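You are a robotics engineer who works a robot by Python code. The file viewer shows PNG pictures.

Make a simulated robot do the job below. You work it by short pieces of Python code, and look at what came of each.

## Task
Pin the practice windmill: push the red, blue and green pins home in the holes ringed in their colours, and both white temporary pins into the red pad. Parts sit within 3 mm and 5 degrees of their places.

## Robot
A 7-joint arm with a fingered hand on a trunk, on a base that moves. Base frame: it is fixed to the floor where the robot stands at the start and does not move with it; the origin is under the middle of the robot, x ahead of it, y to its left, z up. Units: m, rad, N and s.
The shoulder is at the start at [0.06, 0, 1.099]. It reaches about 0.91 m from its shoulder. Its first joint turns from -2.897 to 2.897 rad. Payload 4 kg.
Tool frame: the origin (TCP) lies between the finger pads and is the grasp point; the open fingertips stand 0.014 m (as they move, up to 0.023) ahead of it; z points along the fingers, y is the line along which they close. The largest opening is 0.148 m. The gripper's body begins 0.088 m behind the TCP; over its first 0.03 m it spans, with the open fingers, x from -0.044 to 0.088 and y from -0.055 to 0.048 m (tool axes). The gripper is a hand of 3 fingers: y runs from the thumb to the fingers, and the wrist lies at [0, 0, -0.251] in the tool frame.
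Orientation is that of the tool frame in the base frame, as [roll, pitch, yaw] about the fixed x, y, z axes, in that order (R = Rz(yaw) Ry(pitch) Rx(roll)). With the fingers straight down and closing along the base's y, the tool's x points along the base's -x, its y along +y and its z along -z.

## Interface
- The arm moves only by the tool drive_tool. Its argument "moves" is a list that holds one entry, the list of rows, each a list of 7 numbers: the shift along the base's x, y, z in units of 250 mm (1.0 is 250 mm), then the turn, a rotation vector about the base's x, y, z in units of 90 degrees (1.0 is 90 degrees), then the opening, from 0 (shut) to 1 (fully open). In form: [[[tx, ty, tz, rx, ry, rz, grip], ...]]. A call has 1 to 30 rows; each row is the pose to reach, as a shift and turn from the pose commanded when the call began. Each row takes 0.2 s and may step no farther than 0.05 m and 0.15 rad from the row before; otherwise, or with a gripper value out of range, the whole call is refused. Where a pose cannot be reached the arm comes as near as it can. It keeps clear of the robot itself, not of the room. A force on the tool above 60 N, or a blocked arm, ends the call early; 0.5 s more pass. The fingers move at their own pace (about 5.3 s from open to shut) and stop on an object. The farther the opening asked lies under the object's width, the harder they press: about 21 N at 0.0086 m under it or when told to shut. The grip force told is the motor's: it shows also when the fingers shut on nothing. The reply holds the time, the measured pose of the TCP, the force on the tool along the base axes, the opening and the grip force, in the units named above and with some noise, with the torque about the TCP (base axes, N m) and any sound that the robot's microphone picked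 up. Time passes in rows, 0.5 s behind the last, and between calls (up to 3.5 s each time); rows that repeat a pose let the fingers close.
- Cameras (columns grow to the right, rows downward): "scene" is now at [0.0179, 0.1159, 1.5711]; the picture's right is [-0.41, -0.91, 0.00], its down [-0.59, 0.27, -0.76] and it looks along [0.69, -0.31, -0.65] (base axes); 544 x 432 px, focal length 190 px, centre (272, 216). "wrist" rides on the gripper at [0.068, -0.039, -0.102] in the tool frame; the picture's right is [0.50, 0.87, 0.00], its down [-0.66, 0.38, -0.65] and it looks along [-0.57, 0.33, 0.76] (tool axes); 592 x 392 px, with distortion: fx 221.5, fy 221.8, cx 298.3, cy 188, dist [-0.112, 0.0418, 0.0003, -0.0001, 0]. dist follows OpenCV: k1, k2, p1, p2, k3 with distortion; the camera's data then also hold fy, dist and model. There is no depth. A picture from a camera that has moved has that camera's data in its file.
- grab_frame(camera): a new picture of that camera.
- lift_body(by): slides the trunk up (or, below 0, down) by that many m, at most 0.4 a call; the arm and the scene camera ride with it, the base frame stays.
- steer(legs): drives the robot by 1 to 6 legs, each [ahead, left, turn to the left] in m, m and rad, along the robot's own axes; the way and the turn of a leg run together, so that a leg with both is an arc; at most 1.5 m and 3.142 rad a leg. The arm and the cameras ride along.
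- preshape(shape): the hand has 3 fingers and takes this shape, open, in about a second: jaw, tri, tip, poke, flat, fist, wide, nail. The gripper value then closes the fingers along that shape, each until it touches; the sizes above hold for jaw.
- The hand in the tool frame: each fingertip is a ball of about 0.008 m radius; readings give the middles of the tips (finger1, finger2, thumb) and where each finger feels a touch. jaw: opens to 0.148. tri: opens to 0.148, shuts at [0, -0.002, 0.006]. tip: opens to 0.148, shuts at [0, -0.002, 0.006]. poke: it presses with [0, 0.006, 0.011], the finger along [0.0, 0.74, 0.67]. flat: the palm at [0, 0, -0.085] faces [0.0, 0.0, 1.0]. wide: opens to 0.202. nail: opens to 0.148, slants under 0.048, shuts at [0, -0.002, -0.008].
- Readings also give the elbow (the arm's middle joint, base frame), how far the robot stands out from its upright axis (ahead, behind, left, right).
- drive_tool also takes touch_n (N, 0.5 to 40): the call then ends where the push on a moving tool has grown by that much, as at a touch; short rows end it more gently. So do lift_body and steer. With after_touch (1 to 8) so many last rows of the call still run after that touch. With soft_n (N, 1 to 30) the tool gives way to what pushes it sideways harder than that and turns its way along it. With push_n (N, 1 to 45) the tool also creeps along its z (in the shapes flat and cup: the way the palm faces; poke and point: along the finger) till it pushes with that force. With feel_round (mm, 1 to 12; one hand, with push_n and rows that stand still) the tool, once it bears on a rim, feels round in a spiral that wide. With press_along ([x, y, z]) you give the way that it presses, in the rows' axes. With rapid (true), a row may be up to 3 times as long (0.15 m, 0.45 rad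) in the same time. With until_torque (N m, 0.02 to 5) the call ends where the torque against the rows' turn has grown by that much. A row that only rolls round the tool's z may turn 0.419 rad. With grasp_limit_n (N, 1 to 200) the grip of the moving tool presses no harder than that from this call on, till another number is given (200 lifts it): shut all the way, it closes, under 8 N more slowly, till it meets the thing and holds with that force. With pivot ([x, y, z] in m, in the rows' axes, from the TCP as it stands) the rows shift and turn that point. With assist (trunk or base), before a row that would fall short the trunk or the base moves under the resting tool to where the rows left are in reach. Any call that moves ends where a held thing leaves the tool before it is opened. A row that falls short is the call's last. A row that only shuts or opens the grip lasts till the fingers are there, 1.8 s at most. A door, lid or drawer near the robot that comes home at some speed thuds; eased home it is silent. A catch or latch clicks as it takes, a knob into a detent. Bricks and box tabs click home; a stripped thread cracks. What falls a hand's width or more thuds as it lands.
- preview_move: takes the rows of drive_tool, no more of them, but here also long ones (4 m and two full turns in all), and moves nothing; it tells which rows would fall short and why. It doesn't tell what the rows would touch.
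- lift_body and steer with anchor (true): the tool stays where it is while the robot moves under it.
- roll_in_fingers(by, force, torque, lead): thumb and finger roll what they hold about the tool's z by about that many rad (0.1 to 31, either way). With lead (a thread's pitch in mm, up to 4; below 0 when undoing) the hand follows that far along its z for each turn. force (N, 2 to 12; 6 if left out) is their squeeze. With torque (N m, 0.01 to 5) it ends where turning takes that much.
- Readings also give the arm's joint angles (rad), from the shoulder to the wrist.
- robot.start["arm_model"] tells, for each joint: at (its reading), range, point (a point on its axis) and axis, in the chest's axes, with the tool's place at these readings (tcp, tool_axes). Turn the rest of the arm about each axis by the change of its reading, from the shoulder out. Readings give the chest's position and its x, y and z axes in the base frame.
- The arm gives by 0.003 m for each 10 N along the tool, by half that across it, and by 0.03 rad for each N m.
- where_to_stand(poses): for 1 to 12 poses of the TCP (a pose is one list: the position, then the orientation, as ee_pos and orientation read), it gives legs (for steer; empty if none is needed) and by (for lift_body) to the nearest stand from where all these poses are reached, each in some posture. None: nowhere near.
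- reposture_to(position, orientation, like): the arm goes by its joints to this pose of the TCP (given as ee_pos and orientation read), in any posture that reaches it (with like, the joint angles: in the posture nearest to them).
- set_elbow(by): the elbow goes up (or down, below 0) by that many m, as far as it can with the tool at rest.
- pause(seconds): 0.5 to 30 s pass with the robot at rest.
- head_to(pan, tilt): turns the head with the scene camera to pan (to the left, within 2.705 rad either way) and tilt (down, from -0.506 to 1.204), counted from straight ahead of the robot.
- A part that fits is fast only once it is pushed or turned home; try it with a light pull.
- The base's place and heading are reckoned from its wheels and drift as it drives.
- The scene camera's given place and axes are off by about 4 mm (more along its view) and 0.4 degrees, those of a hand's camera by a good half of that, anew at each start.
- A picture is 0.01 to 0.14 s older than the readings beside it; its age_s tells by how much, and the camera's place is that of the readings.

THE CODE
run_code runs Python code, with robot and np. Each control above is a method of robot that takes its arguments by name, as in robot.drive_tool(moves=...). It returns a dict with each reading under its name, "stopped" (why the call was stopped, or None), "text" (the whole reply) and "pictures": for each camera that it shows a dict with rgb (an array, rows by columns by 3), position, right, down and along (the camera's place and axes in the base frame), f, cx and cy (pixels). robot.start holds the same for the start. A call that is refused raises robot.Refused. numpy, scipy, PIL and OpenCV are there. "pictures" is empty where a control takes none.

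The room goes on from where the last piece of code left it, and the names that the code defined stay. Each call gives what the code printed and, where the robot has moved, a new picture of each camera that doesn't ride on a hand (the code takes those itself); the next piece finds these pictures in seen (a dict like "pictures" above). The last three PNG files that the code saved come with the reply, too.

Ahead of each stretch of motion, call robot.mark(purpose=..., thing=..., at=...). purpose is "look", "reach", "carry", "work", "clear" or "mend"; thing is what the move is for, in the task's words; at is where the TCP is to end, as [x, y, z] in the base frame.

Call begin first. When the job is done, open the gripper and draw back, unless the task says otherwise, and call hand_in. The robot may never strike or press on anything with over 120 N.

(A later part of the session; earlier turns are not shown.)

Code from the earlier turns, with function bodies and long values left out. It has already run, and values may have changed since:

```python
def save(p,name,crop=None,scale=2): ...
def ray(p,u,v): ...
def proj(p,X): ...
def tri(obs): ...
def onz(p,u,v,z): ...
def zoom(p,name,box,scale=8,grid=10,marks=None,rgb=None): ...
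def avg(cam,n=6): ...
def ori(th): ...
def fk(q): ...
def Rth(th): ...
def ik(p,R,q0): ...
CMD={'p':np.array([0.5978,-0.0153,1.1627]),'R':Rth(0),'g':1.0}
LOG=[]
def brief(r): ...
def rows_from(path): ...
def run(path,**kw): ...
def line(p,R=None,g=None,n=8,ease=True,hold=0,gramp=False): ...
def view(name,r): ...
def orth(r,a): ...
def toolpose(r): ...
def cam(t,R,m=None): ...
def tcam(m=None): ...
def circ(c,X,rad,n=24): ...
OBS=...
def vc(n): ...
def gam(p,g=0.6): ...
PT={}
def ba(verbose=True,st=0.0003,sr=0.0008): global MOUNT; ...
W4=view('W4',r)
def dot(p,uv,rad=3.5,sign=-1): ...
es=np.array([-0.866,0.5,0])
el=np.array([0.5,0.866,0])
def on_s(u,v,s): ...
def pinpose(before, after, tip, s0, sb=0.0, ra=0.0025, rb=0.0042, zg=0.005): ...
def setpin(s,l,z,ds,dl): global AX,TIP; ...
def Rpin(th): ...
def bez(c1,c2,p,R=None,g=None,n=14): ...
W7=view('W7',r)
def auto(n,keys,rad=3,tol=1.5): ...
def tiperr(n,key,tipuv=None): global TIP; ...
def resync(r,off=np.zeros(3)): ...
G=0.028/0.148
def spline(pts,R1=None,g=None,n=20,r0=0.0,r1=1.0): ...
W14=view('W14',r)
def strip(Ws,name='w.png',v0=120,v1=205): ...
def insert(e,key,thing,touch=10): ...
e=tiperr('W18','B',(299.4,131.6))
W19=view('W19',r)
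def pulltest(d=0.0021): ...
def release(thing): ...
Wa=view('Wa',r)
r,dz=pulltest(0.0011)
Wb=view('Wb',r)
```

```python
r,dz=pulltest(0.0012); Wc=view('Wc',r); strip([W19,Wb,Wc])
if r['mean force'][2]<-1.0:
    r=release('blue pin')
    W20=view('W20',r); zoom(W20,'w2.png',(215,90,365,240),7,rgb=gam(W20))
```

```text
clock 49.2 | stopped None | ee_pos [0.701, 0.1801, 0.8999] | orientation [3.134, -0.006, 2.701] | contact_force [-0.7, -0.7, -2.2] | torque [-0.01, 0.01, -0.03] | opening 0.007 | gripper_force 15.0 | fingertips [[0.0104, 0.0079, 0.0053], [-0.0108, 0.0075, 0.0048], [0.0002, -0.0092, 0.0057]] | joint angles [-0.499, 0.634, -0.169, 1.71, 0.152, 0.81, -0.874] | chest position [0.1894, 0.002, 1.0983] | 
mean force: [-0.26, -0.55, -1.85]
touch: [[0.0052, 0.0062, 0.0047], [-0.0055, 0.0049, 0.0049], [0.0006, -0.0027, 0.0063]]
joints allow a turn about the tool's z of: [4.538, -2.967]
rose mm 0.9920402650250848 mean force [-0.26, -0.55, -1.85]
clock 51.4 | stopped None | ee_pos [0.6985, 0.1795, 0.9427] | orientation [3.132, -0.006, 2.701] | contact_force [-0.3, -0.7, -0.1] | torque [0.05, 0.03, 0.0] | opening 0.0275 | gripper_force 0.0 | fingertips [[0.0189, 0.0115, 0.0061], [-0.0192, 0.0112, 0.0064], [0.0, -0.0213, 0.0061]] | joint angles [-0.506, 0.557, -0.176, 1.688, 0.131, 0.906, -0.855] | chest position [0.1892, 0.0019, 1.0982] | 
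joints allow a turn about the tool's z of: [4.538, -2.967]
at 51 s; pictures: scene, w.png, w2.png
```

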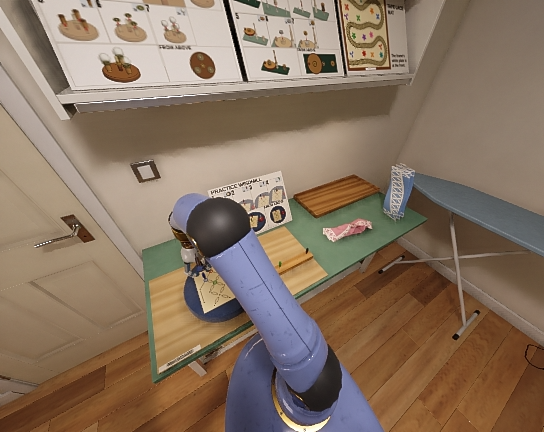

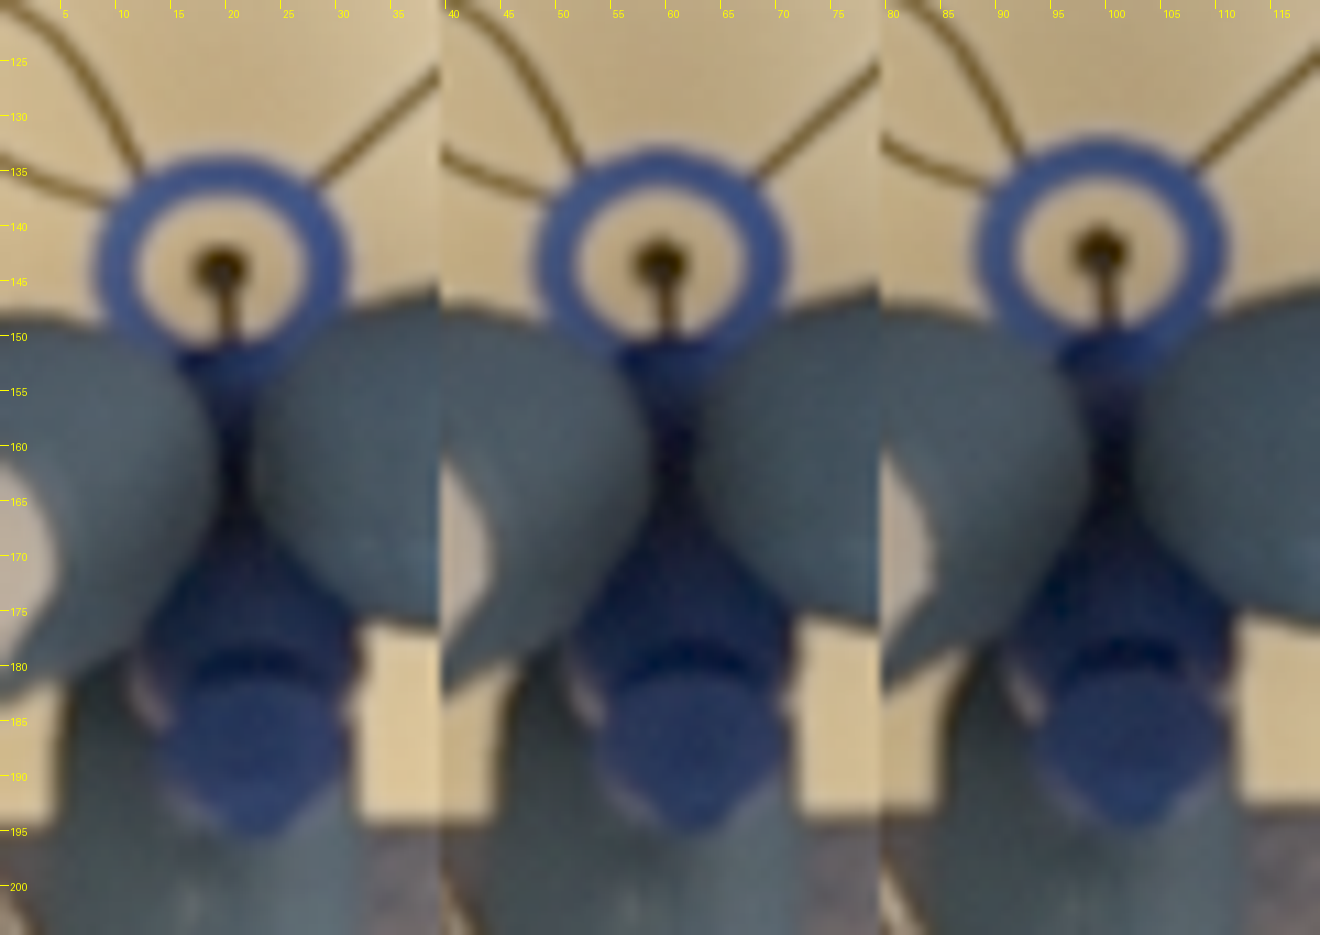

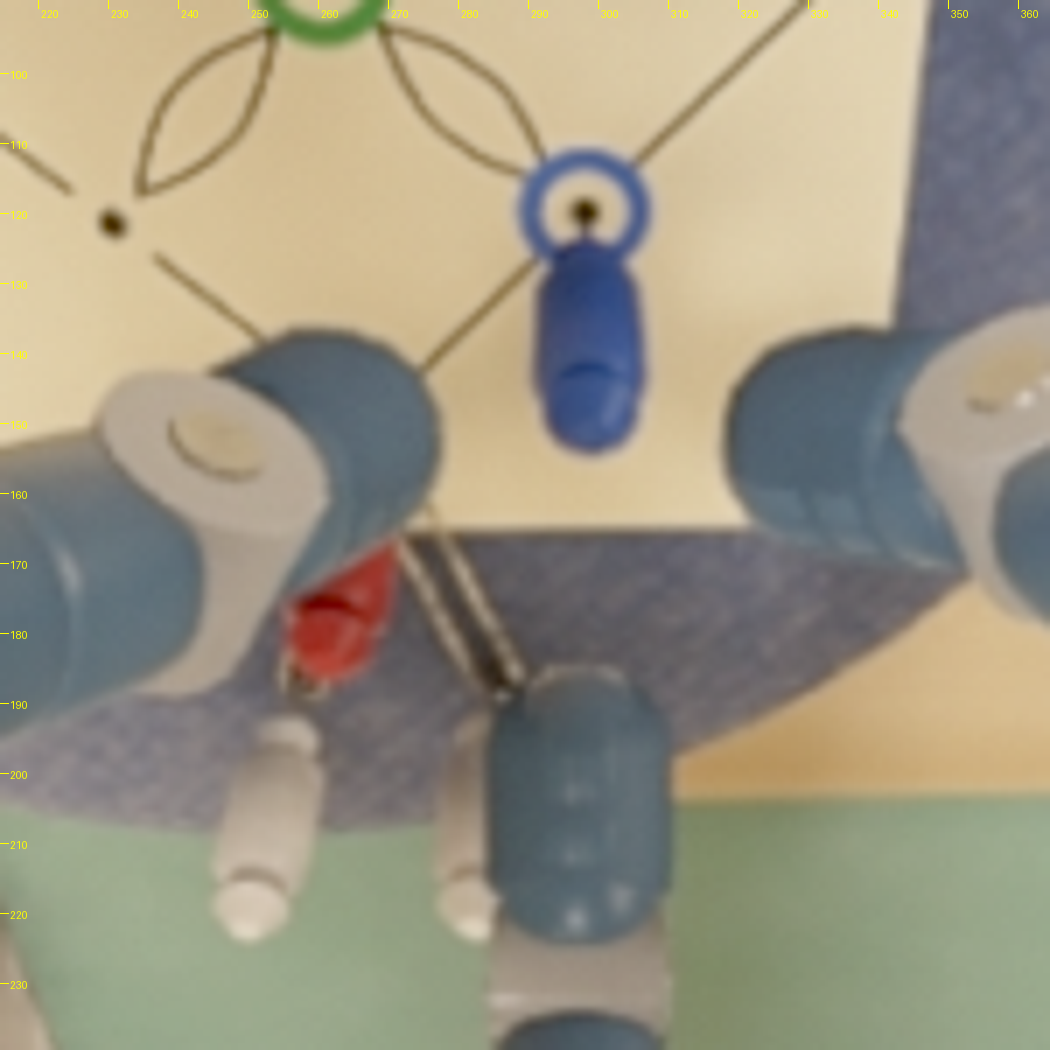

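```python
auto('W20',['G','pad1','pad2']+['d%d'%i for i in range(1,9)],3.7)
robot.mark(purpose='reach',thing='green pin',at=[0.6435,-0.132,0.873])
p=np.array([0.6435,-0.1318,0.906])
r=run(spline([CMD['p']+[-0.012,-0.06,0.02],p+[0.01,0.05,0.045],p],Rth(-45),G,n=13))
W21=view('W21',r); zoom(W21,'w2.png',(260,100,340,190),11,grid=5,rgb=gam(W21),marks=proj(vc('W21'),[PT['greenhole'],PT['greentop']]))
print(toolpose(r)[0]); auto('W21',['redhole','bluehole'],3.5)
```

```text
G [-0.   1.1] True; pad1 [0.3 0.8] True; pad2 [0.2 1.1] True; d2 [0.1 1. ] True; d3 [0.1 0.8] True; d4 [0.2 1.1] True; d6 [0.1 1.2] True; d7 [0.1 1. ] True; 
clock 54.4 | stopped None | ee_pos [0.6429, -0.1301, 0.9043] | orientation [3.139, -0.004, 2.358] | contact_force [0.4, -0.7, -0.2] | torque [-0.02, -0.04, -0.02] | opening 0.0275 | gripper_force 0.0 | fingertips [[0.0189, 0.0115, 0.0061], [-0.0192, 0.0112, 0.0064], [0.0, -0.0213, 0.0061]] | joint angles [0.047, 0.485, -0.335, 1.998, 0.246, 0.7, -1.323] | chest position [0.1893, 0.0018, 1.0985] | 
joints allow a turn about the tool's z of: [5.061, -2.793]
[ 0.64254049 -0.1313529   0.90376164]
redhole [566.4  -0.7] False;
at 54 s; pictures: scene, w2.png
```

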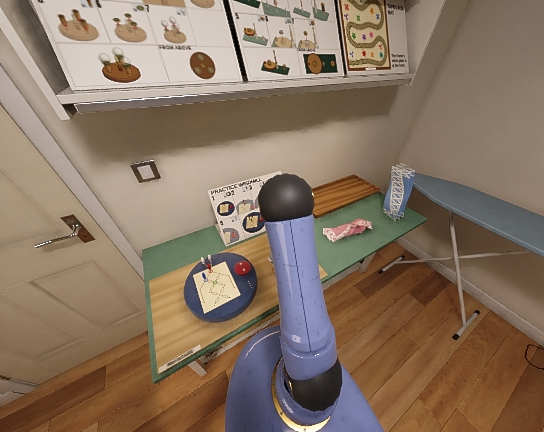

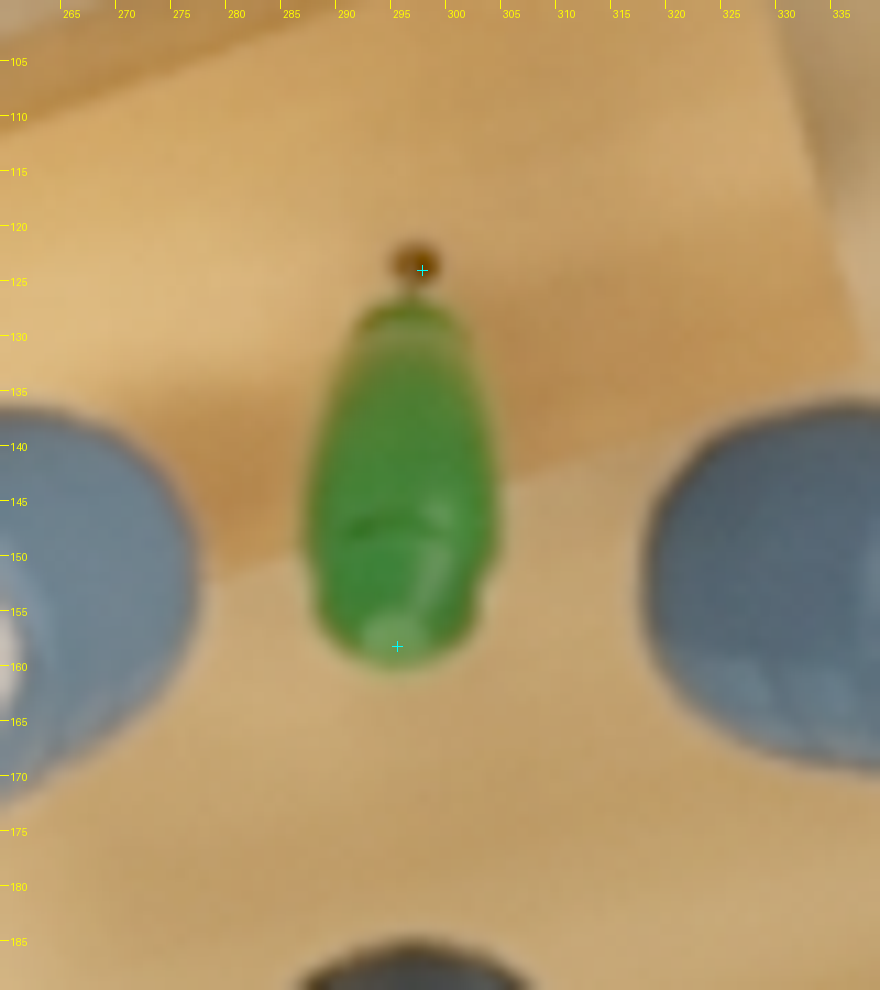

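```python
OBS['W21']={'greenhole':(297.3,123.5),'greentop':(295.6,157.6)}
t,R=toolpose(r); H=onz(vc('W21'),297.3,123.5,0.8334); K=onz(vc('W21'),295.6,157.6,0.8863); print(H,K)
M=0.4*H+0.6*K
p=M-Rth(-45)@np.array([0.0002,0.0008,0])-(t-CMD['p']); p[2]=0.8745; print(p)
assert np.linalg.norm((p-CMD['p'])[:2])<0.004
r=run(line(p,n=5))
W22=view('W22',r); strip([W4,W14,W22]); print(toolpose(r)[0])
```

```text
[ 0.64314028 -0.1317465   0.8334    ] [ 0.64203494 -0.1324036   0.8863    ]
[ 0.64301232 -0.13329496  0.8745    ]
clock 55.9 | stopped None | ee_pos [0.6415, -0.1337, 0.8722] | orientation [3.139, -0.002, 2.358] | contact_force [-0.6, -1.1, -0.5] | torque [-0.03, 0.01, 0.0] | opening 0.0275 | gripper_force 0.1 | fingertips [[0.0189, 0.0115, 0.0061], [-0.0192, 0.0112, 0.0064], [0.0, -0.0213, 0.0061]] | joint angles [0.08, 0.555, -0.302, 2.007, 0.278, 0.623, -1.354] | chest position [0.1892, 0.0019, 1.0985] | 
joints allow a turn about the tool's z of: [5.061, -2.793]
[ 0.64230515 -0.13341964  0.87193837]
at 56 s; pictures: scene, w.png
```

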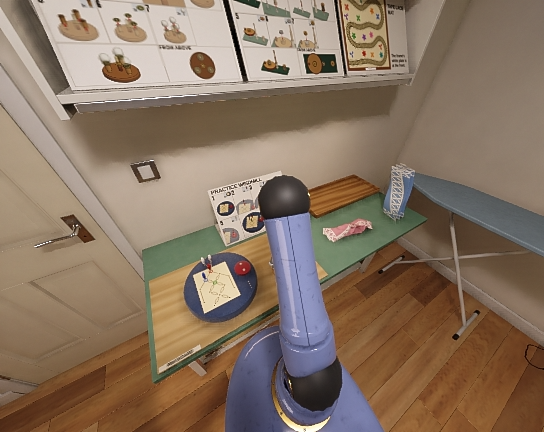

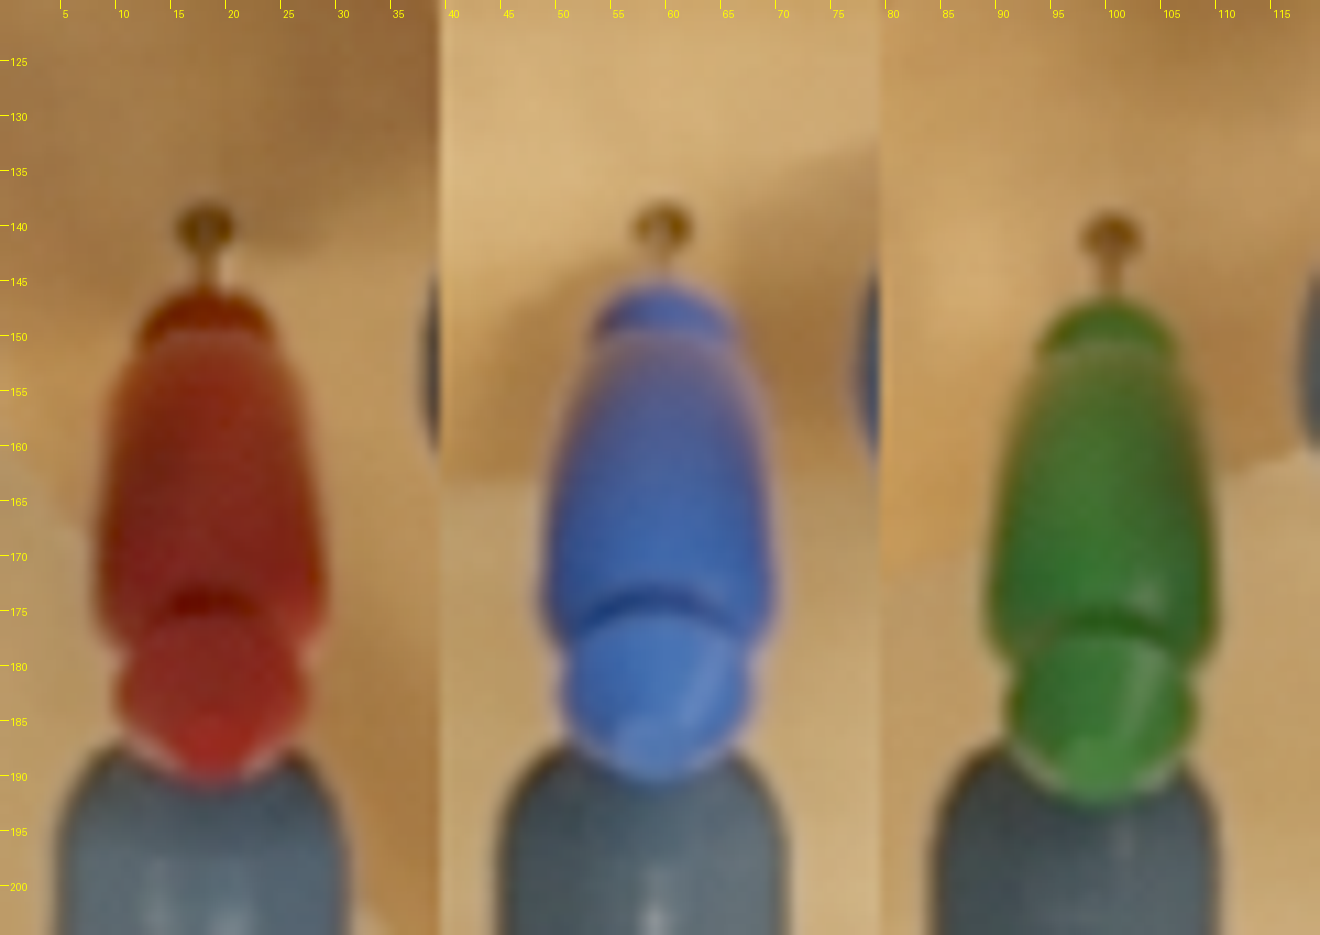

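```python
r=run(line(CMD['p'],g=0.0,n=1,hold=1))
assert 0.006<r['opening']<0.013 and len(r.get('touch',[]))==3
W23=view('W23',r)
robot.mark(purpose='carry',thing='green pin',at=[0.675,0.147,0.90])
r=run(line(CMD['p']+[0,0,0.064],n=7))
W24=view('W24',r); strip([W22,W23,W24])
```

```text
clock 57.4 | stopped None | ee_pos [0.6428, -0.1326, 0.8713] | orientation [3.139, -0.002, 2.358] | contact_force [0.9, 0.7, 0.7] | torque [-0.01, 0.01, -0.02] | opening 0.008 | gripper_force 20.6 | fingertips [[0.0101, 0.0055, 0.0048], [-0.0096, 0.0052, 0.0055], [-0.0001, -0.0106, 0.0056]] | joint angles [0.08, 0.555, -0.3, 2.007, 0.278, 0.621, -1.354] | chest position [0.1894, 0.0019, 1.0985] | 
mean force: [0.21, 0.4, 0.02]
touch: [[0.0054, 0.0044, 0.0055], [-0.0055, 0.002, 0.005], [-0.0005, -0.0066, 0.0051]]
joints allow a turn about the tool's z of: [5.061, -2.793]
clock 59.1 | stopped None | ee_pos [0.6416, -0.1311, 0.9368] | orientation [3.139, -0.002, 2.358] | contact_force [0.1, 0.6, 0.3] | torque [0.01, 0.0, -0.02] | opening 0.008 | gripper_force 20.5 | fingertips [[0.0101, 0.0055, 0.0048], [-0.0096, 0.0052, 0.0055], [-0.0001, -0.0106, 0.0056]] | joint angles [0.04, 0.419, -0.346, 1.972, 0.201, 0.784, -1.288] | chest position [0.1892, 0.0019, 1.0985] | 
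touch: [[0.0057, 0.004, 0.0053], [-0.0056, 0.002, 0.0059], [-0.0009, -0.005, 0.0051]]
joints allow a turn about the tool's z of: [5.061, -2.793]
at 59 s; pictures: scene, w.png
```

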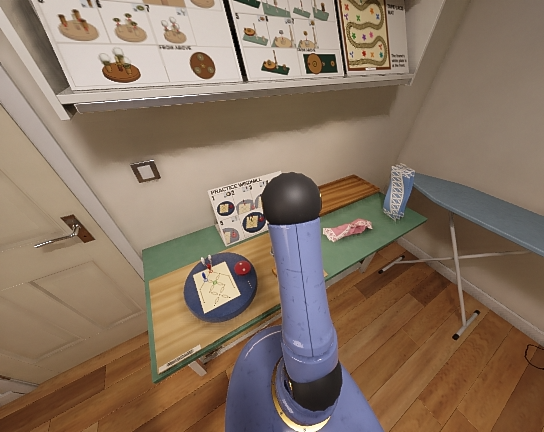

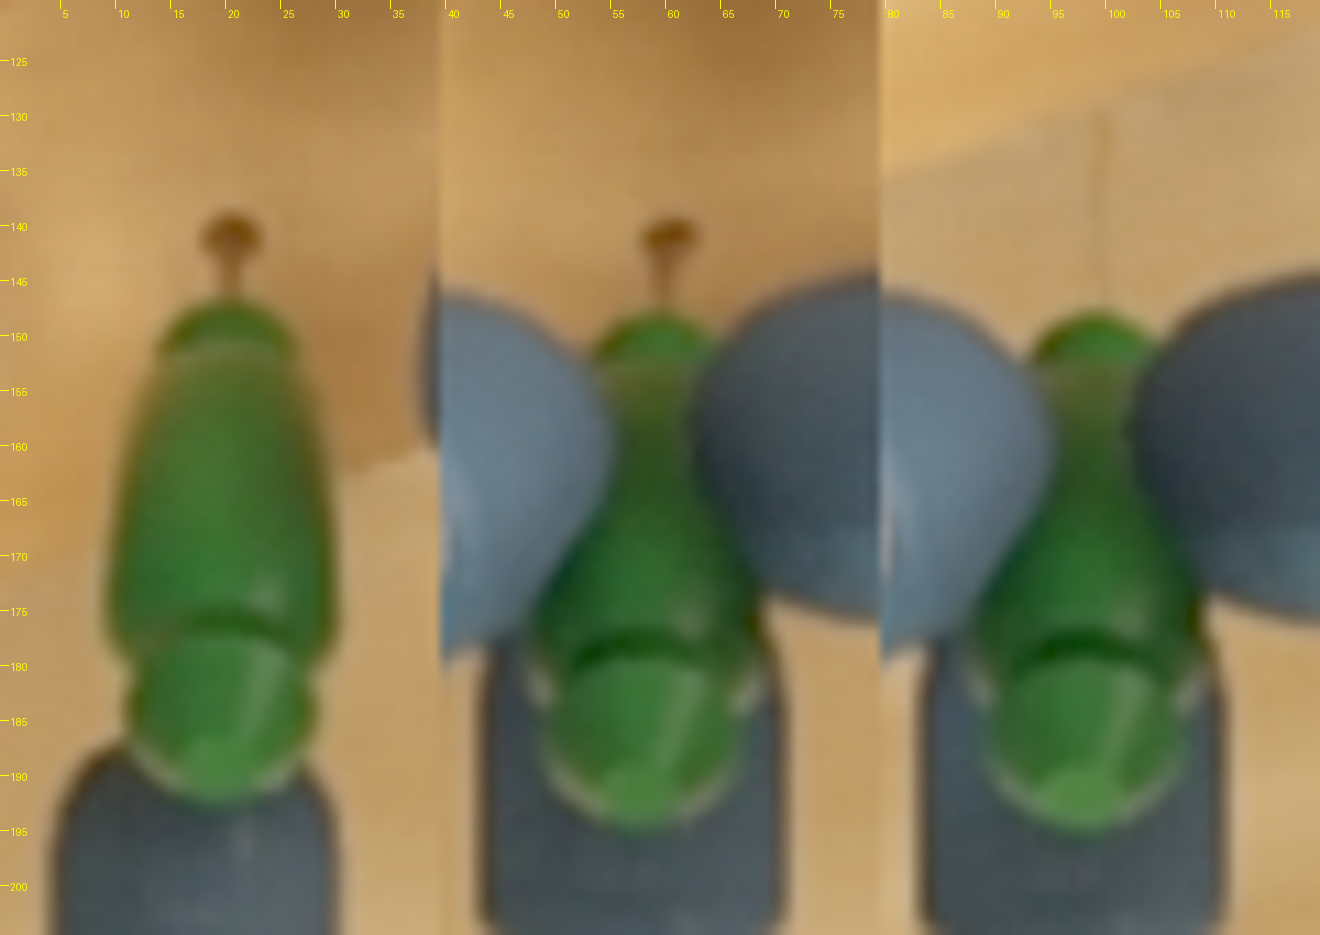

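```python
t,R=toolpose(W22['r']); hb=R.T@(onz(vc('W22'),300.6,141.0,0.8334)-t); print('before s,l,z',hb@es,hb@el,hb[2])
T,a=pinpose((192.5,146.6),(195.0,147.9),(299.6,129.9),0.0,sb=hb@es)
K=on_s(298.1,186,0.0); dl=np.degrees(np.arctan((T-K)@el/(T-K)[2])); print(dl)
setpin(T@es*1e3,T@el*1e3,T[2]*1e3,np.degrees(a),dl)
R=Rpin(-45); p=PT['G']+[0,0,0.02]-R@TIP; print(p,R@AX)
r=run(spline([CMD['p']+[0.005,0.04,0.04],p+[-0.01,-0.06,0.05],p],R,n=14))
W25=view('W25',r); save(W25,'w.png'); zoom(W25,'w2.png',(270,100,330,200),11,grid=5,marks=[proj(tcam(),TIP)],rgb=gam(W25))
auto('W25',['G','pad1','pad2']+['d%d'%i for i in range(1,9)],3.7)
```

```text
before s,l,z -0.0003965481884867282 0.0020508800012318164 0.03854874104044883
s0 0.0 zA,zB -13.0 23.6 tilt deg -0.78 slide -1.3 len 69.7 needle 33.1 s at 40 -0.48 tip s,l,z [-0.69  1.36 55.41]
0.7593331836034155
[0.67489416 0.14720312 0.93524878] [ 0.  0. -1.]
clock 62.3 | stopped None | ee_pos [0.6754, 0.1485, 0.9332] | orientation [-3.136, 0.02, 2.358] | contact_force [0.0, -0.3, 0.4] | torque [-0.01, 0.03, -0.03] | opening 0.008 | gripper_force 21.5 | fingertips [[0.0101, 0.0055, 0.0048], [-0.0096, 0.0052, 0.0055], [-0.0001, -0.0106, 0.0056]] | joint angles [-0.525, 0.494, -0.229, 1.843, 0.12, 0.815, -0.543] | chest position [0.1893, 0.002, 1.0983] | 
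touch: [[0.0059, 0.0042, 0.0051], [-0.0051, 0.0019, 0.0064], [-0.0005, -0.0064, 0.0042]]
joints allow a turn about the tool's z of: [4.363, -3.316]
G [-1.  1.] True; pad1 [-1.1  0.5] True; pad2 [-80.7   6.3] False; d1 [-0.4  1.1] True; d2 [-0.9  0.7] True; d3 [30.  -0.9] False; d4 [-0.9  1. ] True; d5 [-0.8  1.3] True; d6 [-1.   1.2] False; d7 [-1.   1.1] False;
at 62 s; pictures: scene, w.png, w2.png
```

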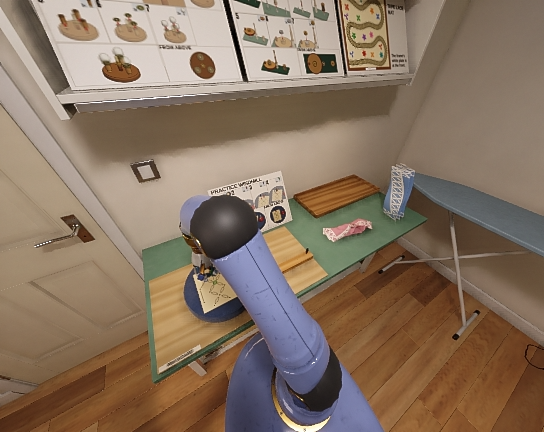

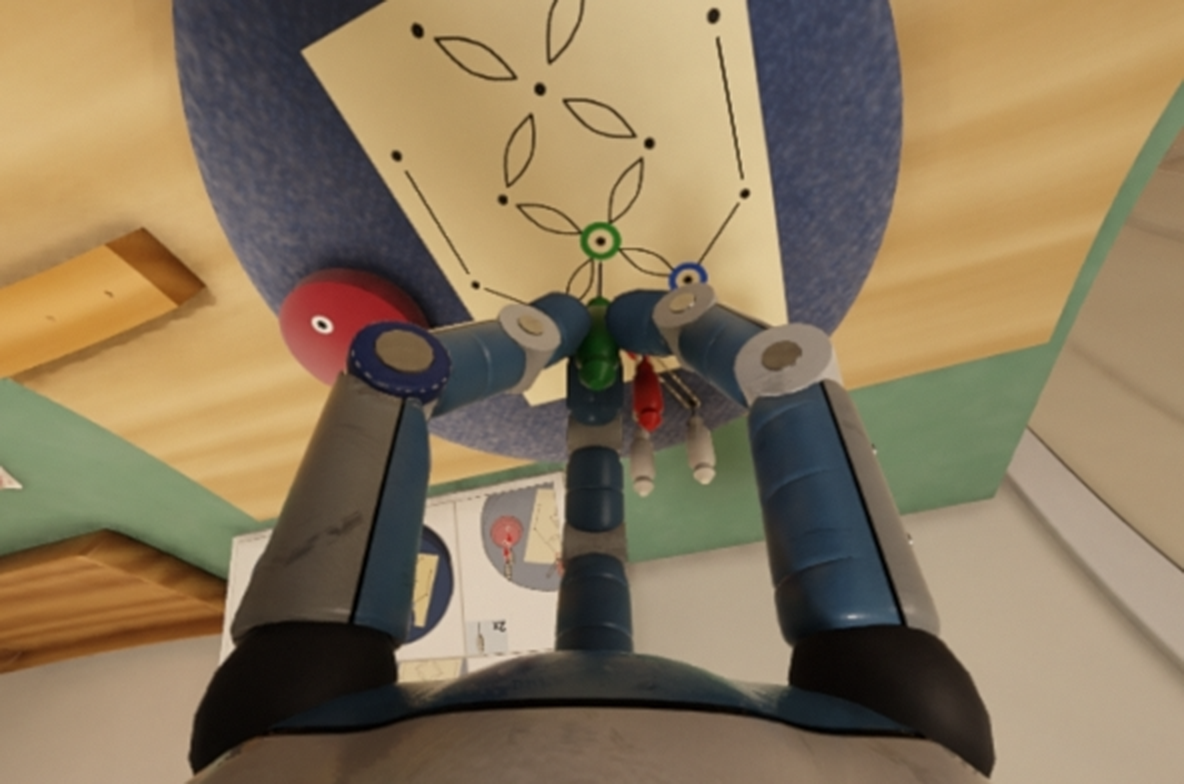

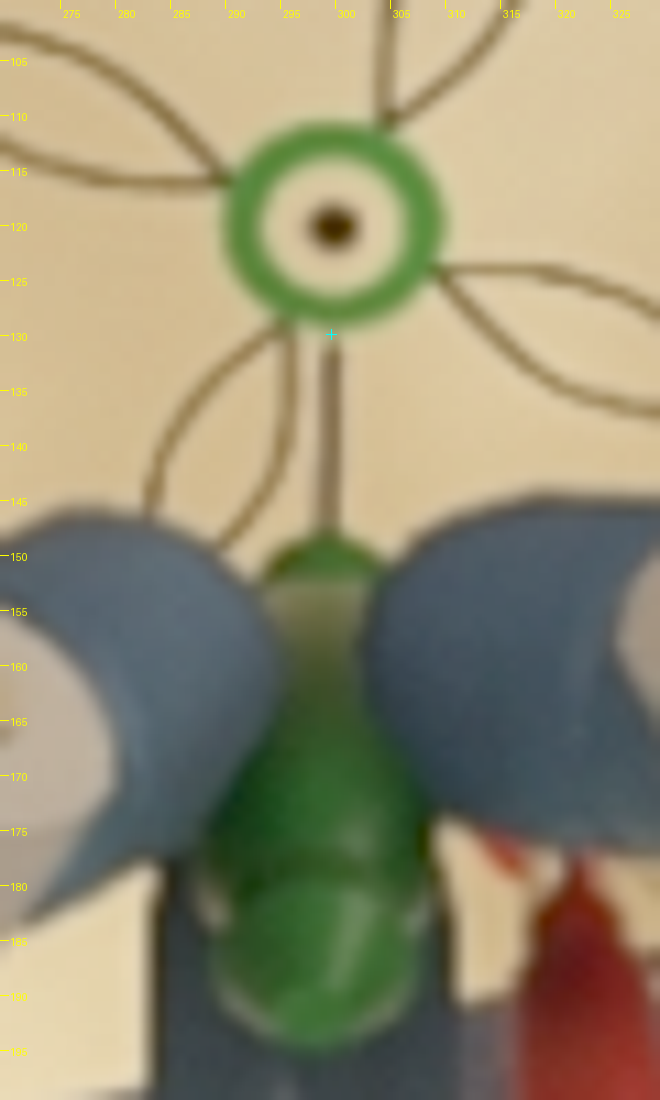

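```python
setpin(-0.3,1.36,55.3,-0.5,0.76)
e=tiperr('W25','G',(299.6,130.5))
r=run(line(CMD['p']+e+[0,0,0.003],n=4))
W26=view('W26',r); zoom(W26,'w2.png',(270,105,330,165),16,grid=5,marks=[proj(tcam(),TIP)])
```

```text
TIP [ 0.9   1.05 55.28] hole-tip mm [ -0.23  -0.01 -17.94] axis [ 0.005 -0.003 -1.   ] fk-cmd [ 0.44 -0.78 -2.2 ]
clock 63.6 | stopped None | ee_pos [0.6742, 0.1469, 0.9184] | orientation [-3.136, 0.02, 2.358] | contact_force [-0.3, 0.1, -0.3] | torque [0.0, -0.03, -0.01] | opening 0.008 | gripper_force 20.8 | fingertips [[0.0101, 0.0055, 0.0048], [-0.0096, 0.0052, 0.0055], [-0.0001, -0.0106, 0.0056]] | joint angles [-0.518, 0.518, -0.22, 1.857, 0.127, 0.777, -0.55] | chest position [0.1893, 0.002, 1.0983] | 
touch: [[0.0059, 0.0039, 0.0052], [-0.0052, 0.0024, 0.0058], [-0.0001, -0.0063, 0.0046]]
joints allow a turn about the tool's z of: [4.363, -3.491]
at 64 s; pictures: scene, w2.png
```

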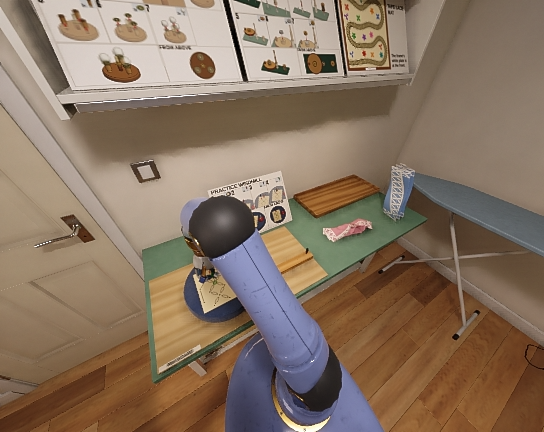

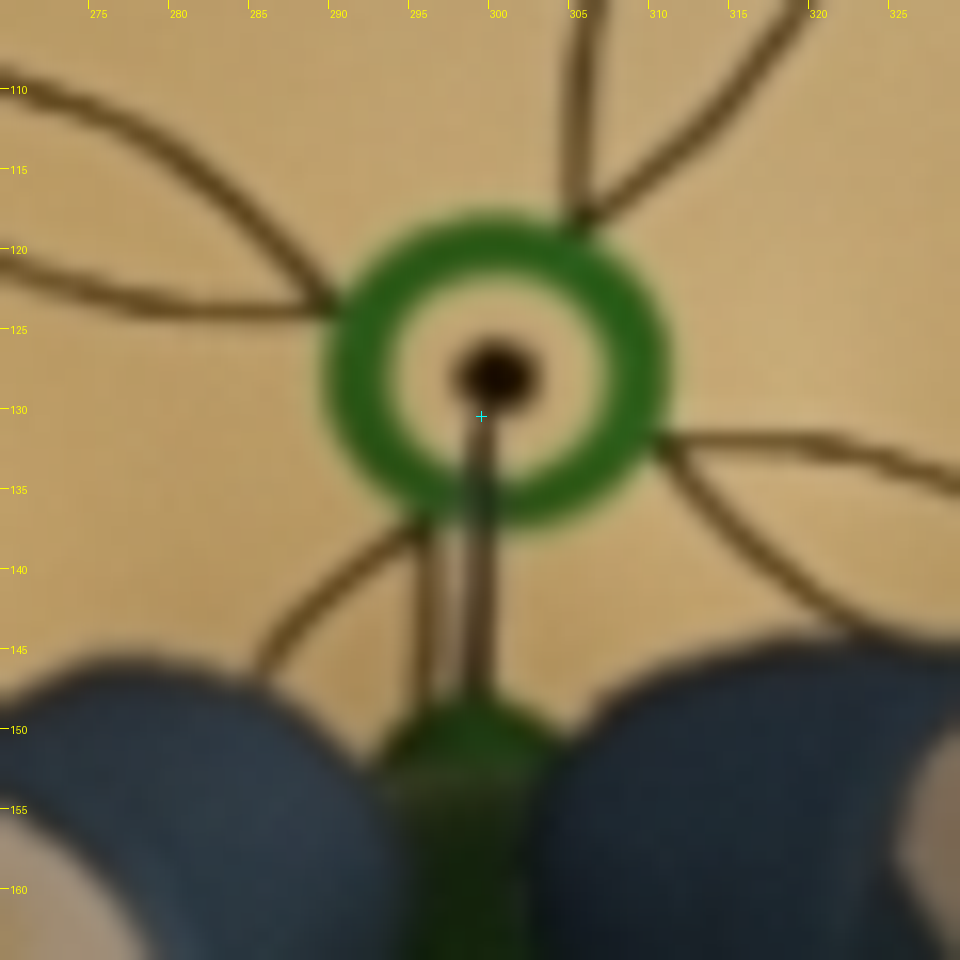

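```python
OBS['W26']={'G':(300.55,128.0)}
e=tiperr('W26','G',(299.6,130.4))
r=insert(e,'G','green pin')
W27=view('W27',r); zoom(W27,'w2.png',(265,115,335,205),11,grid=5,rgb=gam(W27))
```

```text
TIP [ 0.96  1.02 55.31] hole-tip mm [-0.15  0.76 -3.38] axis [ 0.005 -0.002 -1.   ] fk-cmd [-0.3  -0.72 -1.78]
clock 65.3 | stopped None | ee_pos [0.675, 0.1479, 0.9103] | orientation [-3.136, 0.02, 2.358] | contact_force [-0.4, -0.2, 1.8] | torque [-0.01, -0.01, -0.01] | opening 0.008 | gripper_force 21.1 | fingertips [[0.0101, 0.0055, 0.0048], [-0.0096, 0.0052, 0.0055], [-0.0001, -0.0106, 0.0056]] | joint angles [-0.517, 0.538, -0.215, 1.861, 0.131, 0.754, -0.55] | chest position [0.1893, 0.002, 1.0983] | 
touch: [[0.0054, 0.0037, 0.0047], [-0.0046, 0.0025, 0.0055], [0.0001, -0.006, 0.0048]]
joints allow a turn about the tool's z of: [4.363, -3.491]
clock 68.5 | stopped stopped in row 13: the force on the tool changed by as much as was asked; the commanded pose now lies on the row's line, as far along as the tool got | ee_pos [0.6744, 0.1473, 0.8962] | orientation [-3.138, 0.02, 2.358] | contact_force [0.2, 0.6, 3.5] | torque [0.01, -0.02, 0.0] | opening 0.0086 | gripper_force 21.5 | fingertips [[0.0101, 0.0055, 0.0048], [-0.0084, 0.0046, 0.0051], [-0.0001, -0.0106, 0.0056]] | joint angles [-0.51, 0.562, -0.206, 1.868, 0.136, 0.721, -0.555] | chest position [0.1892, 0.0019, 1.0983] | 
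touch: [[0.0055, 0.0027, 0.0047], [-0.0052, 0.0021, 0.005], [0.0002, -0.0061, 0.0058]]
joints allow a turn about the tool's z of: [4.363, -3.491]
heard: snap
stopped in row 13: the force on the tool changed by as much as was asked; the commanded pose now lies on the row's line, as far along as the tool got
resync [0.67466738 0.14879331 0.89656393]
tip-hole [ -0.1199209    0.74878643 -19.31226355]
at 68 s; pictures: scene, w2.png
```

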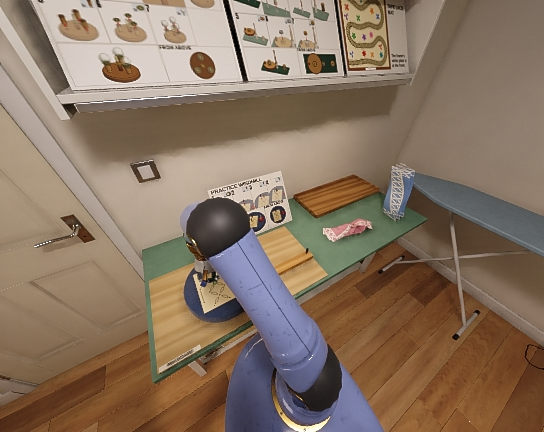

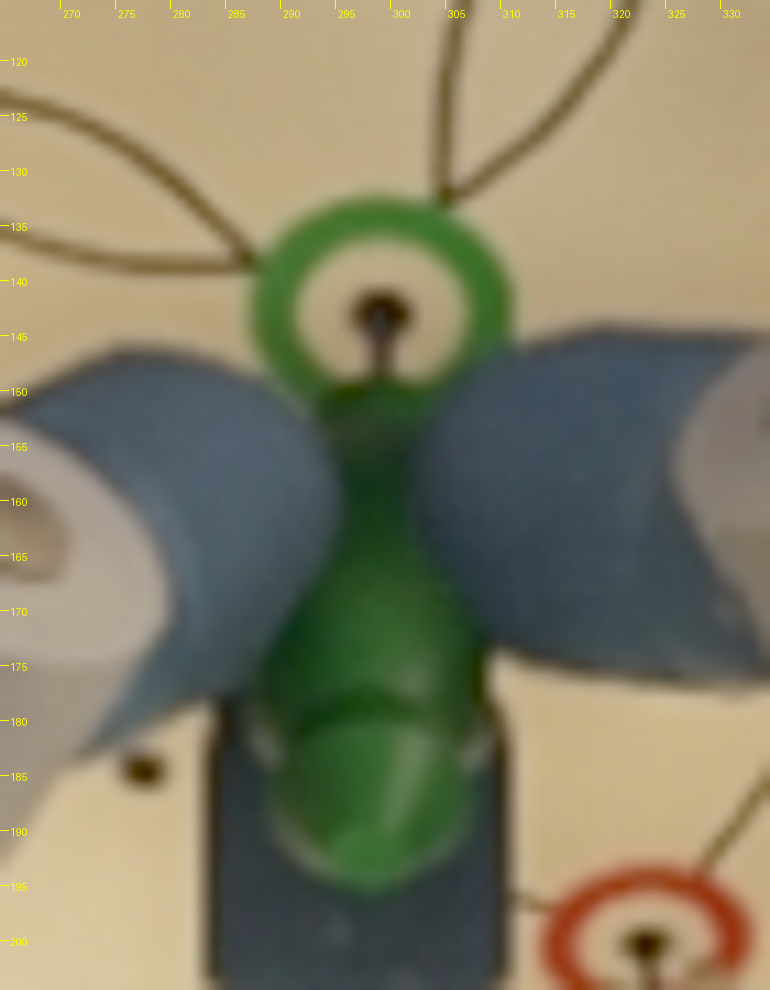

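```python
r,dz=pulltest(0.0034)
if r['mean force'][2]<-0.7:
    r=release('green pin')
    W28=view('W28',r); zoom(W28,'w2.png',(275,100,385,260),7,rgb=gam(W28)); zoom(W28,'w.png',(305,170,370,250),14,grid=5)
    auto('W28',['pad1']+['d%d'%i for i in range(1,9)],3.7,tol=2.2)
```

```text
clock 70.0 | stopped None | ee_pos [0.6733, 0.148, 0.8968] | orientation [-3.136, 0.022, 2.358] | contact_force [1.5, -0.1, -4.3] | torque [-0.01, -0.02, 0.0] | opening 0.0084 | gripper_force 21.3 | fingertips [[0.0101, 0.0055, 0.0048], [-0.0084, 0.0046, 0.0051], [-0.0001, -0.0106, 0.0056]] | joint angles [-0.511, 0.559, -0.208, 1.869, 0.134, 0.724, -0.552] | chest position [0.1895, 0.002, 1.0983] | 
mean force: [1.14, -0.24, -3.29]
touch: [[0.0061, 0.0035, 0.0044], [-0.005, 0.0021, 0.0066], [-0.0002, -0.0055, 0.0049]]
joints allow a turn about the tool's z of: [4.363, -3.491]
rose mm 1.1720516517619295 mean force [1.14, -0.24, -3.29]
clock 72.1 | stopped None | ee_pos [0.6726, 0.1491, 0.9401] | orientation [-3.138, 0.02, 2.358] | contact_force [0.0, 0.8, -0.1] | torque [-0.03, 0.01, 0.03] | opening 0.0276 | gripper_force 0.1 | fingertips [[0.0183, 0.0106, 0.006], [-0.0189, 0.011, 0.0056], [-0.0003, -0.0217, 0.0065]] | joint angles [-0.52, 0.478, -0.218, 1.845, 0.11, 0.827, -0.532] | chest position [0.1892, 0.0019, 1.0983] | 
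joints allow a turn about the tool's z of: [4.363, -3.491]
pad1 [ 1.5 -0.7] False; d1 [ 0.6 -0.2] True; d2 [-0.  -0.3] True; d3 [-0.1 -0.5] True; d4 [ 0.2 -0.3] True; d5 [ 0.4 -0.2] True; d6 [ 0.2 -0.2] True; d7 [ 0.2 -0.2] True; d8 [0.4 0.1] True;
at 72 s; pictures: scene, w2.png, w.png
```

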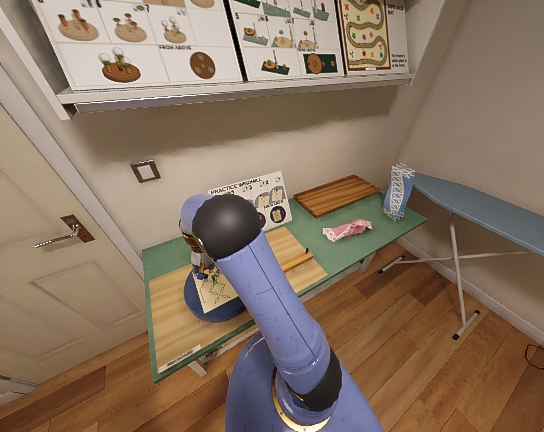

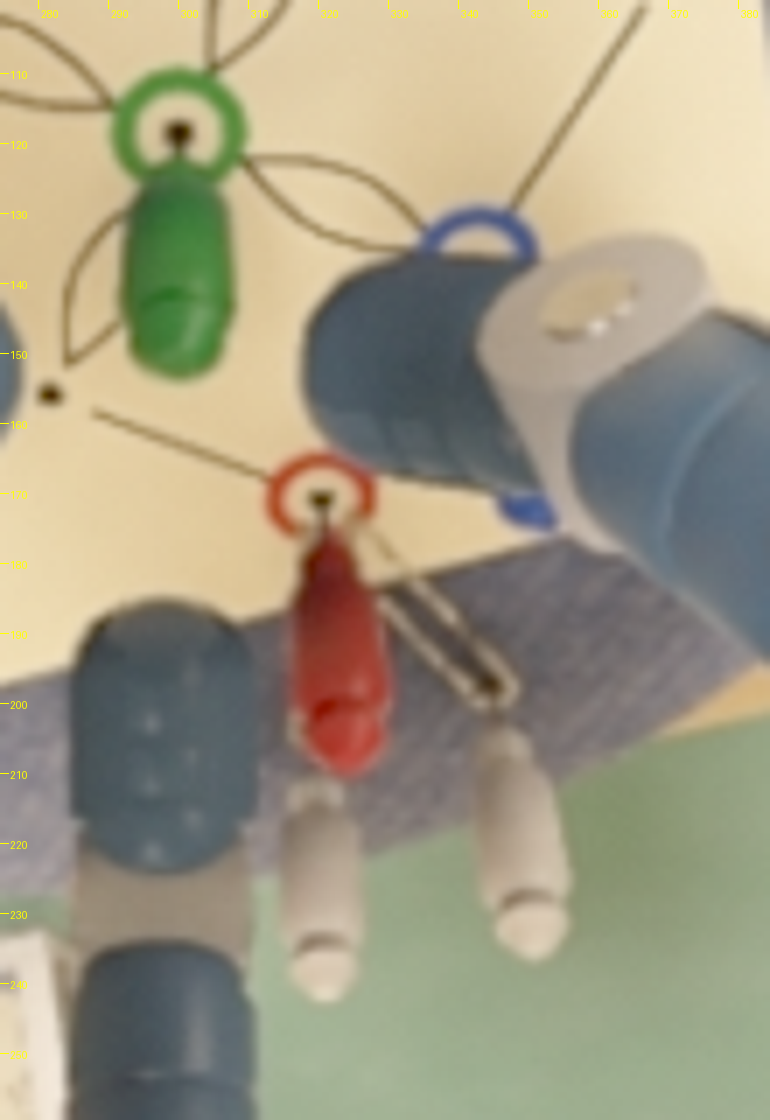

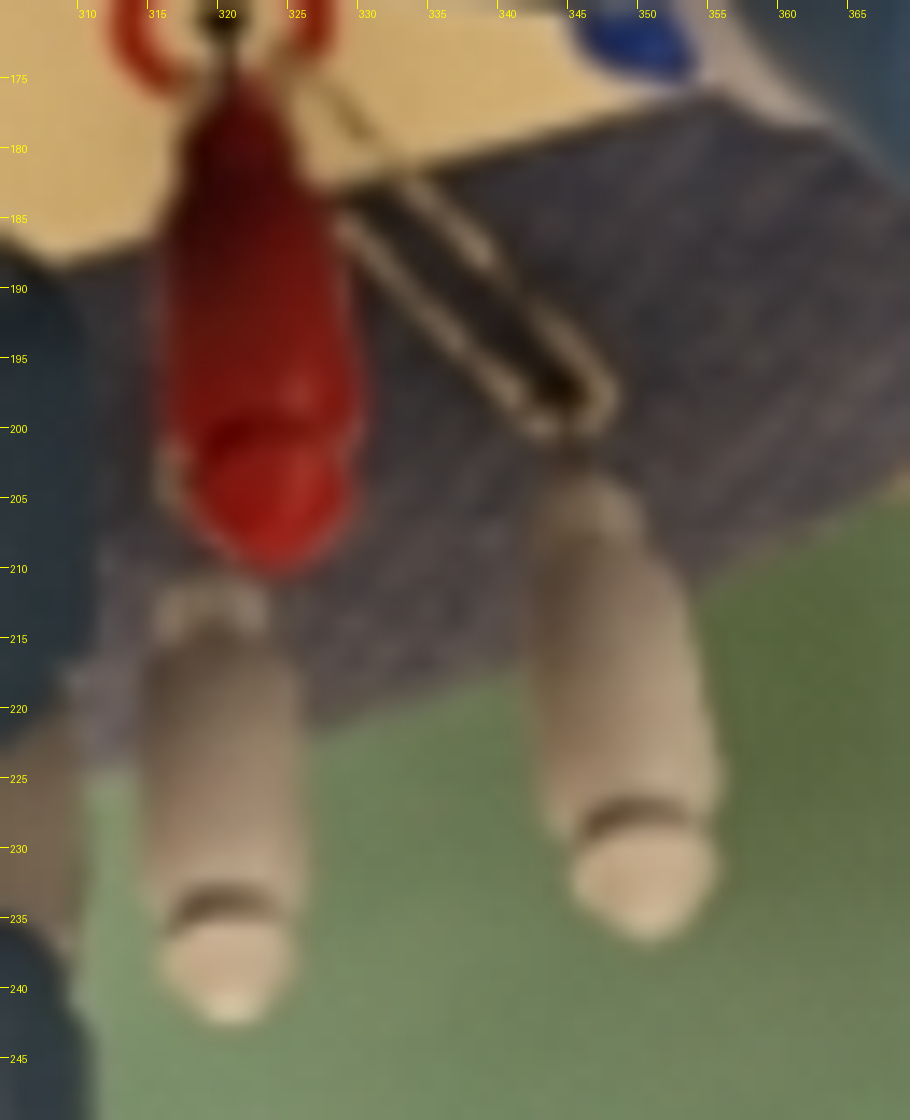

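```python
OBS['W1'].pop('w1top',None);OBS['W1'].pop('w2top',None)
OBS['W28'].update({'w1top':(351,235.5),'w2top':(321,241.4),'w1hole':(344.4,197.2),'Rtop':(324.3,208.7),'R':(320.4,170.7)})
OBS['W20'].update({'w1top':(282,222.5),'w2top':(250,222.6),'w1hole':(285,185.8),'Rtop':(261,185)})
OBS['W12'].update({'w1top':(258.3,188.2),'w2hole':(243.3,128.5),'Rtop':(299.2,148)})
ba(st=0.0005)
print(onz(vc('W12'),243.3,128.5,0.8595),onz(vc('W7'),245.3,127.8,0.8595))
zoom(W7,'w.png',(220,115,280,175),14,grid=5,marks=proj(vc('W7'),[PT['w2top'],PT['w1hole']]))
```

```text
W1 rms 0.09 dp [ 0.63  0.23  0.39  0.2  -0.49 -0.47] {}
W2 rms 0.11 dp [ 0.05  0.02 -0.09 -0.06 -0.01  0.59] {}
W3 rms 0.18 dp [-0.37  0.29 -0.03 -0.11  0.25 -0.01] {'greenhole': [0.9, -0.2]}
W4 rms 0.08 dp [-0.06  0.07  0.02  0.03  0.01 -0.07] {}
W6 rms 0.14 dp [-0.35 -0.43 -0.55 -0.36  0.1   0.18] {}
W7 rms 0.04 dp [-0.09  0.17 -0.04  0.09  0.02 -0.02] {}
W8 rms 0.08 dp [-0.05 -0.   -0.39  0.    0.01 -0.54] {}
W12 rms 0.08 dp [ 0.09 -0.35 -0.16 -0.08 -0.06 -0.  ] {}
W13 rms 0.14 dp [-0.02 -0.11 -0.34 -0.03  0.03 -0.23] {}
W17 rms 0.09 dp [ 0.25  0.05  0.58 -0.01 -0.13 -0.34] {}
W18 rms 0.07 dp [-0.18 -0.24  0.55 -0.12  0.03  0.18] {}
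W20 rms 0.09 dp [-0.52 -0.16 -0.24 -0.04  0.13 -0.03] {}
W21 rms 0.1 dp [ 0.46  0.09  0.17  0.03 -0.09  0.  ] {}
W25 rms 0.11 dp [-0.29  0.76 -0.27  0.07  0.12  0.43] {}
W26 rms 0.05 dp [ 0.34 -0.03  0.16 -0.   -0.05 -0.  ] {}
W28 rms 0.1 dp [ 0.18 -0.25  0.3  -0.1  -0.16  0.49] {}
mount [-0.44  0.82  0.58  1.74 -3.49 -3.9 ] sd [0.31 0.26 1.23 1.06 1.17 0.91] tcp uv [297.46249191 168.74865446]
B [0.7019 0.1804 0.8599] [0.3  0.26 1.26]
G [0.6751 0.1477 0.8599] [0.28 0.23 1.25]
R [0.7347 0.1536 0.8599] [0.3  0.27 1.26]
Rtop [0.7351 0.1537 0.9118] [0.57 0.41 1.42]
bluehole [ 0.6533 -0.2311  0.8338] [0.46 0.36 1.66]
bluetop [ 0.6523 -0.2316  0.8872] [0.59 0.4  1.73]
greenhole [ 0.6434 -0.1316  0.834 ] [0.31 0.35 1.34]
greentop [ 0.6426 -0.1325  0.8861] [0.52 0.49 1.44]
pad1 [0.6707 0.0238 0.8819] [0.28 0.31 1.24]
pad2 [0.7042 0.0272 0.8819] [0.27 0.3  1.24]
redhole [ 0.6484 -0.181   0.8336] [0.34 0.37 1.44]
redtop [ 0.6473 -0.1822  0.8866] [0.54 0.64 1.75]
w1hole [0.7838 0.1728 0.8539] [3.71 0.32 4.21]
w1top [0.7777 0.1719 0.9125] [0.83 0.5  1.48]
w2top [0.7847 0.1417 0.9093] [8.94 1.6  6.97]
[0.78208853 0.14409645 0.8595    ] [0.78130905 0.14385904 0.8595    ]
at 72 s; pictures: w.png
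```

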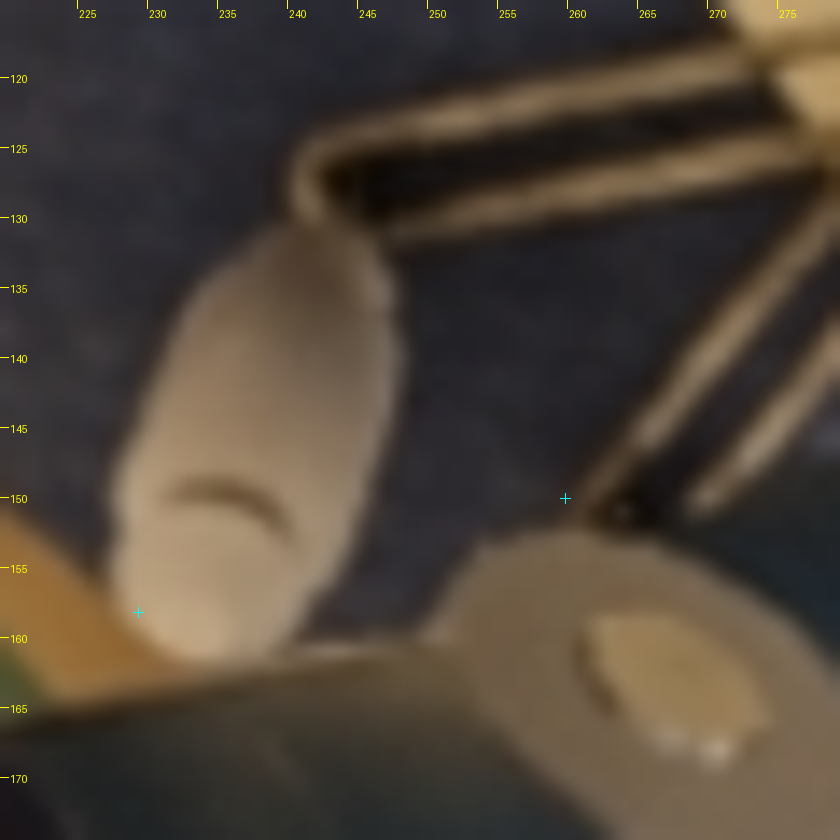

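```python
OBS['W7'].update({'w2top':(233,159),'w1hole':(264.5,150.8),'w2hole':(245.3,128)}); ba(False,st=0.0005); print({k:PT[k].round(4) for k in PT if k[0]=='w'})
robot.mark(purpose='reach',thing='white temporary pin',at=[0.778,0.172,0.899])
p=np.array([0.778,0.1718,0.934])
r=run(spline([(CMD['p']+p)/2+[0.015,0,0.028],p],Rth(-40),G,n=8))
W29=view('W29',r); zoom(W29,'w2.png',(230,60,350,190),8,grid=5,rgb=gam(W29,0.8),marks=proj(vc('W29'),[PT['w1hole'],PT['w1top']]))
print(toolpose(r)[0])
```

```text
{'w1hole': array([0.7777, 0.1727, 0.8603]), 'w1top': array([0.7777, 0.1719, 0.9125]), 'w2top': array([0.7811, 0.1424, 0.912 ]), 'w2hole': array([-5687.4951, -4843.3976, 13792.2846])}
clock 74.2 | stopped None | ee_pos [0.7769, 0.171, 0.9319] | orientation [3.138, -0.001, 2.441] | contact_force [0.5, -0.2, -0.4] | torque [-0.01, -0.01, 0.01] | opening 0.0276 | gripper_force 0.2 | fingertips [[0.0183, 0.0106, 0.006], [-0.0189, 0.011, 0.0056], [-0.0003, -0.0217, 0.0065]] | joint angles [-0.415, 0.764, -0.162, 1.351, 0.131, 1.033, -0.641] | chest position [0.1893, 0.0019, 1.0983] | 
joints allow a turn about the tool's z of: [4.189, -2.967]
[0.77769226 0.17185581 0.9321342 ]
at 74 s; pictures: scene, w2.png
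```

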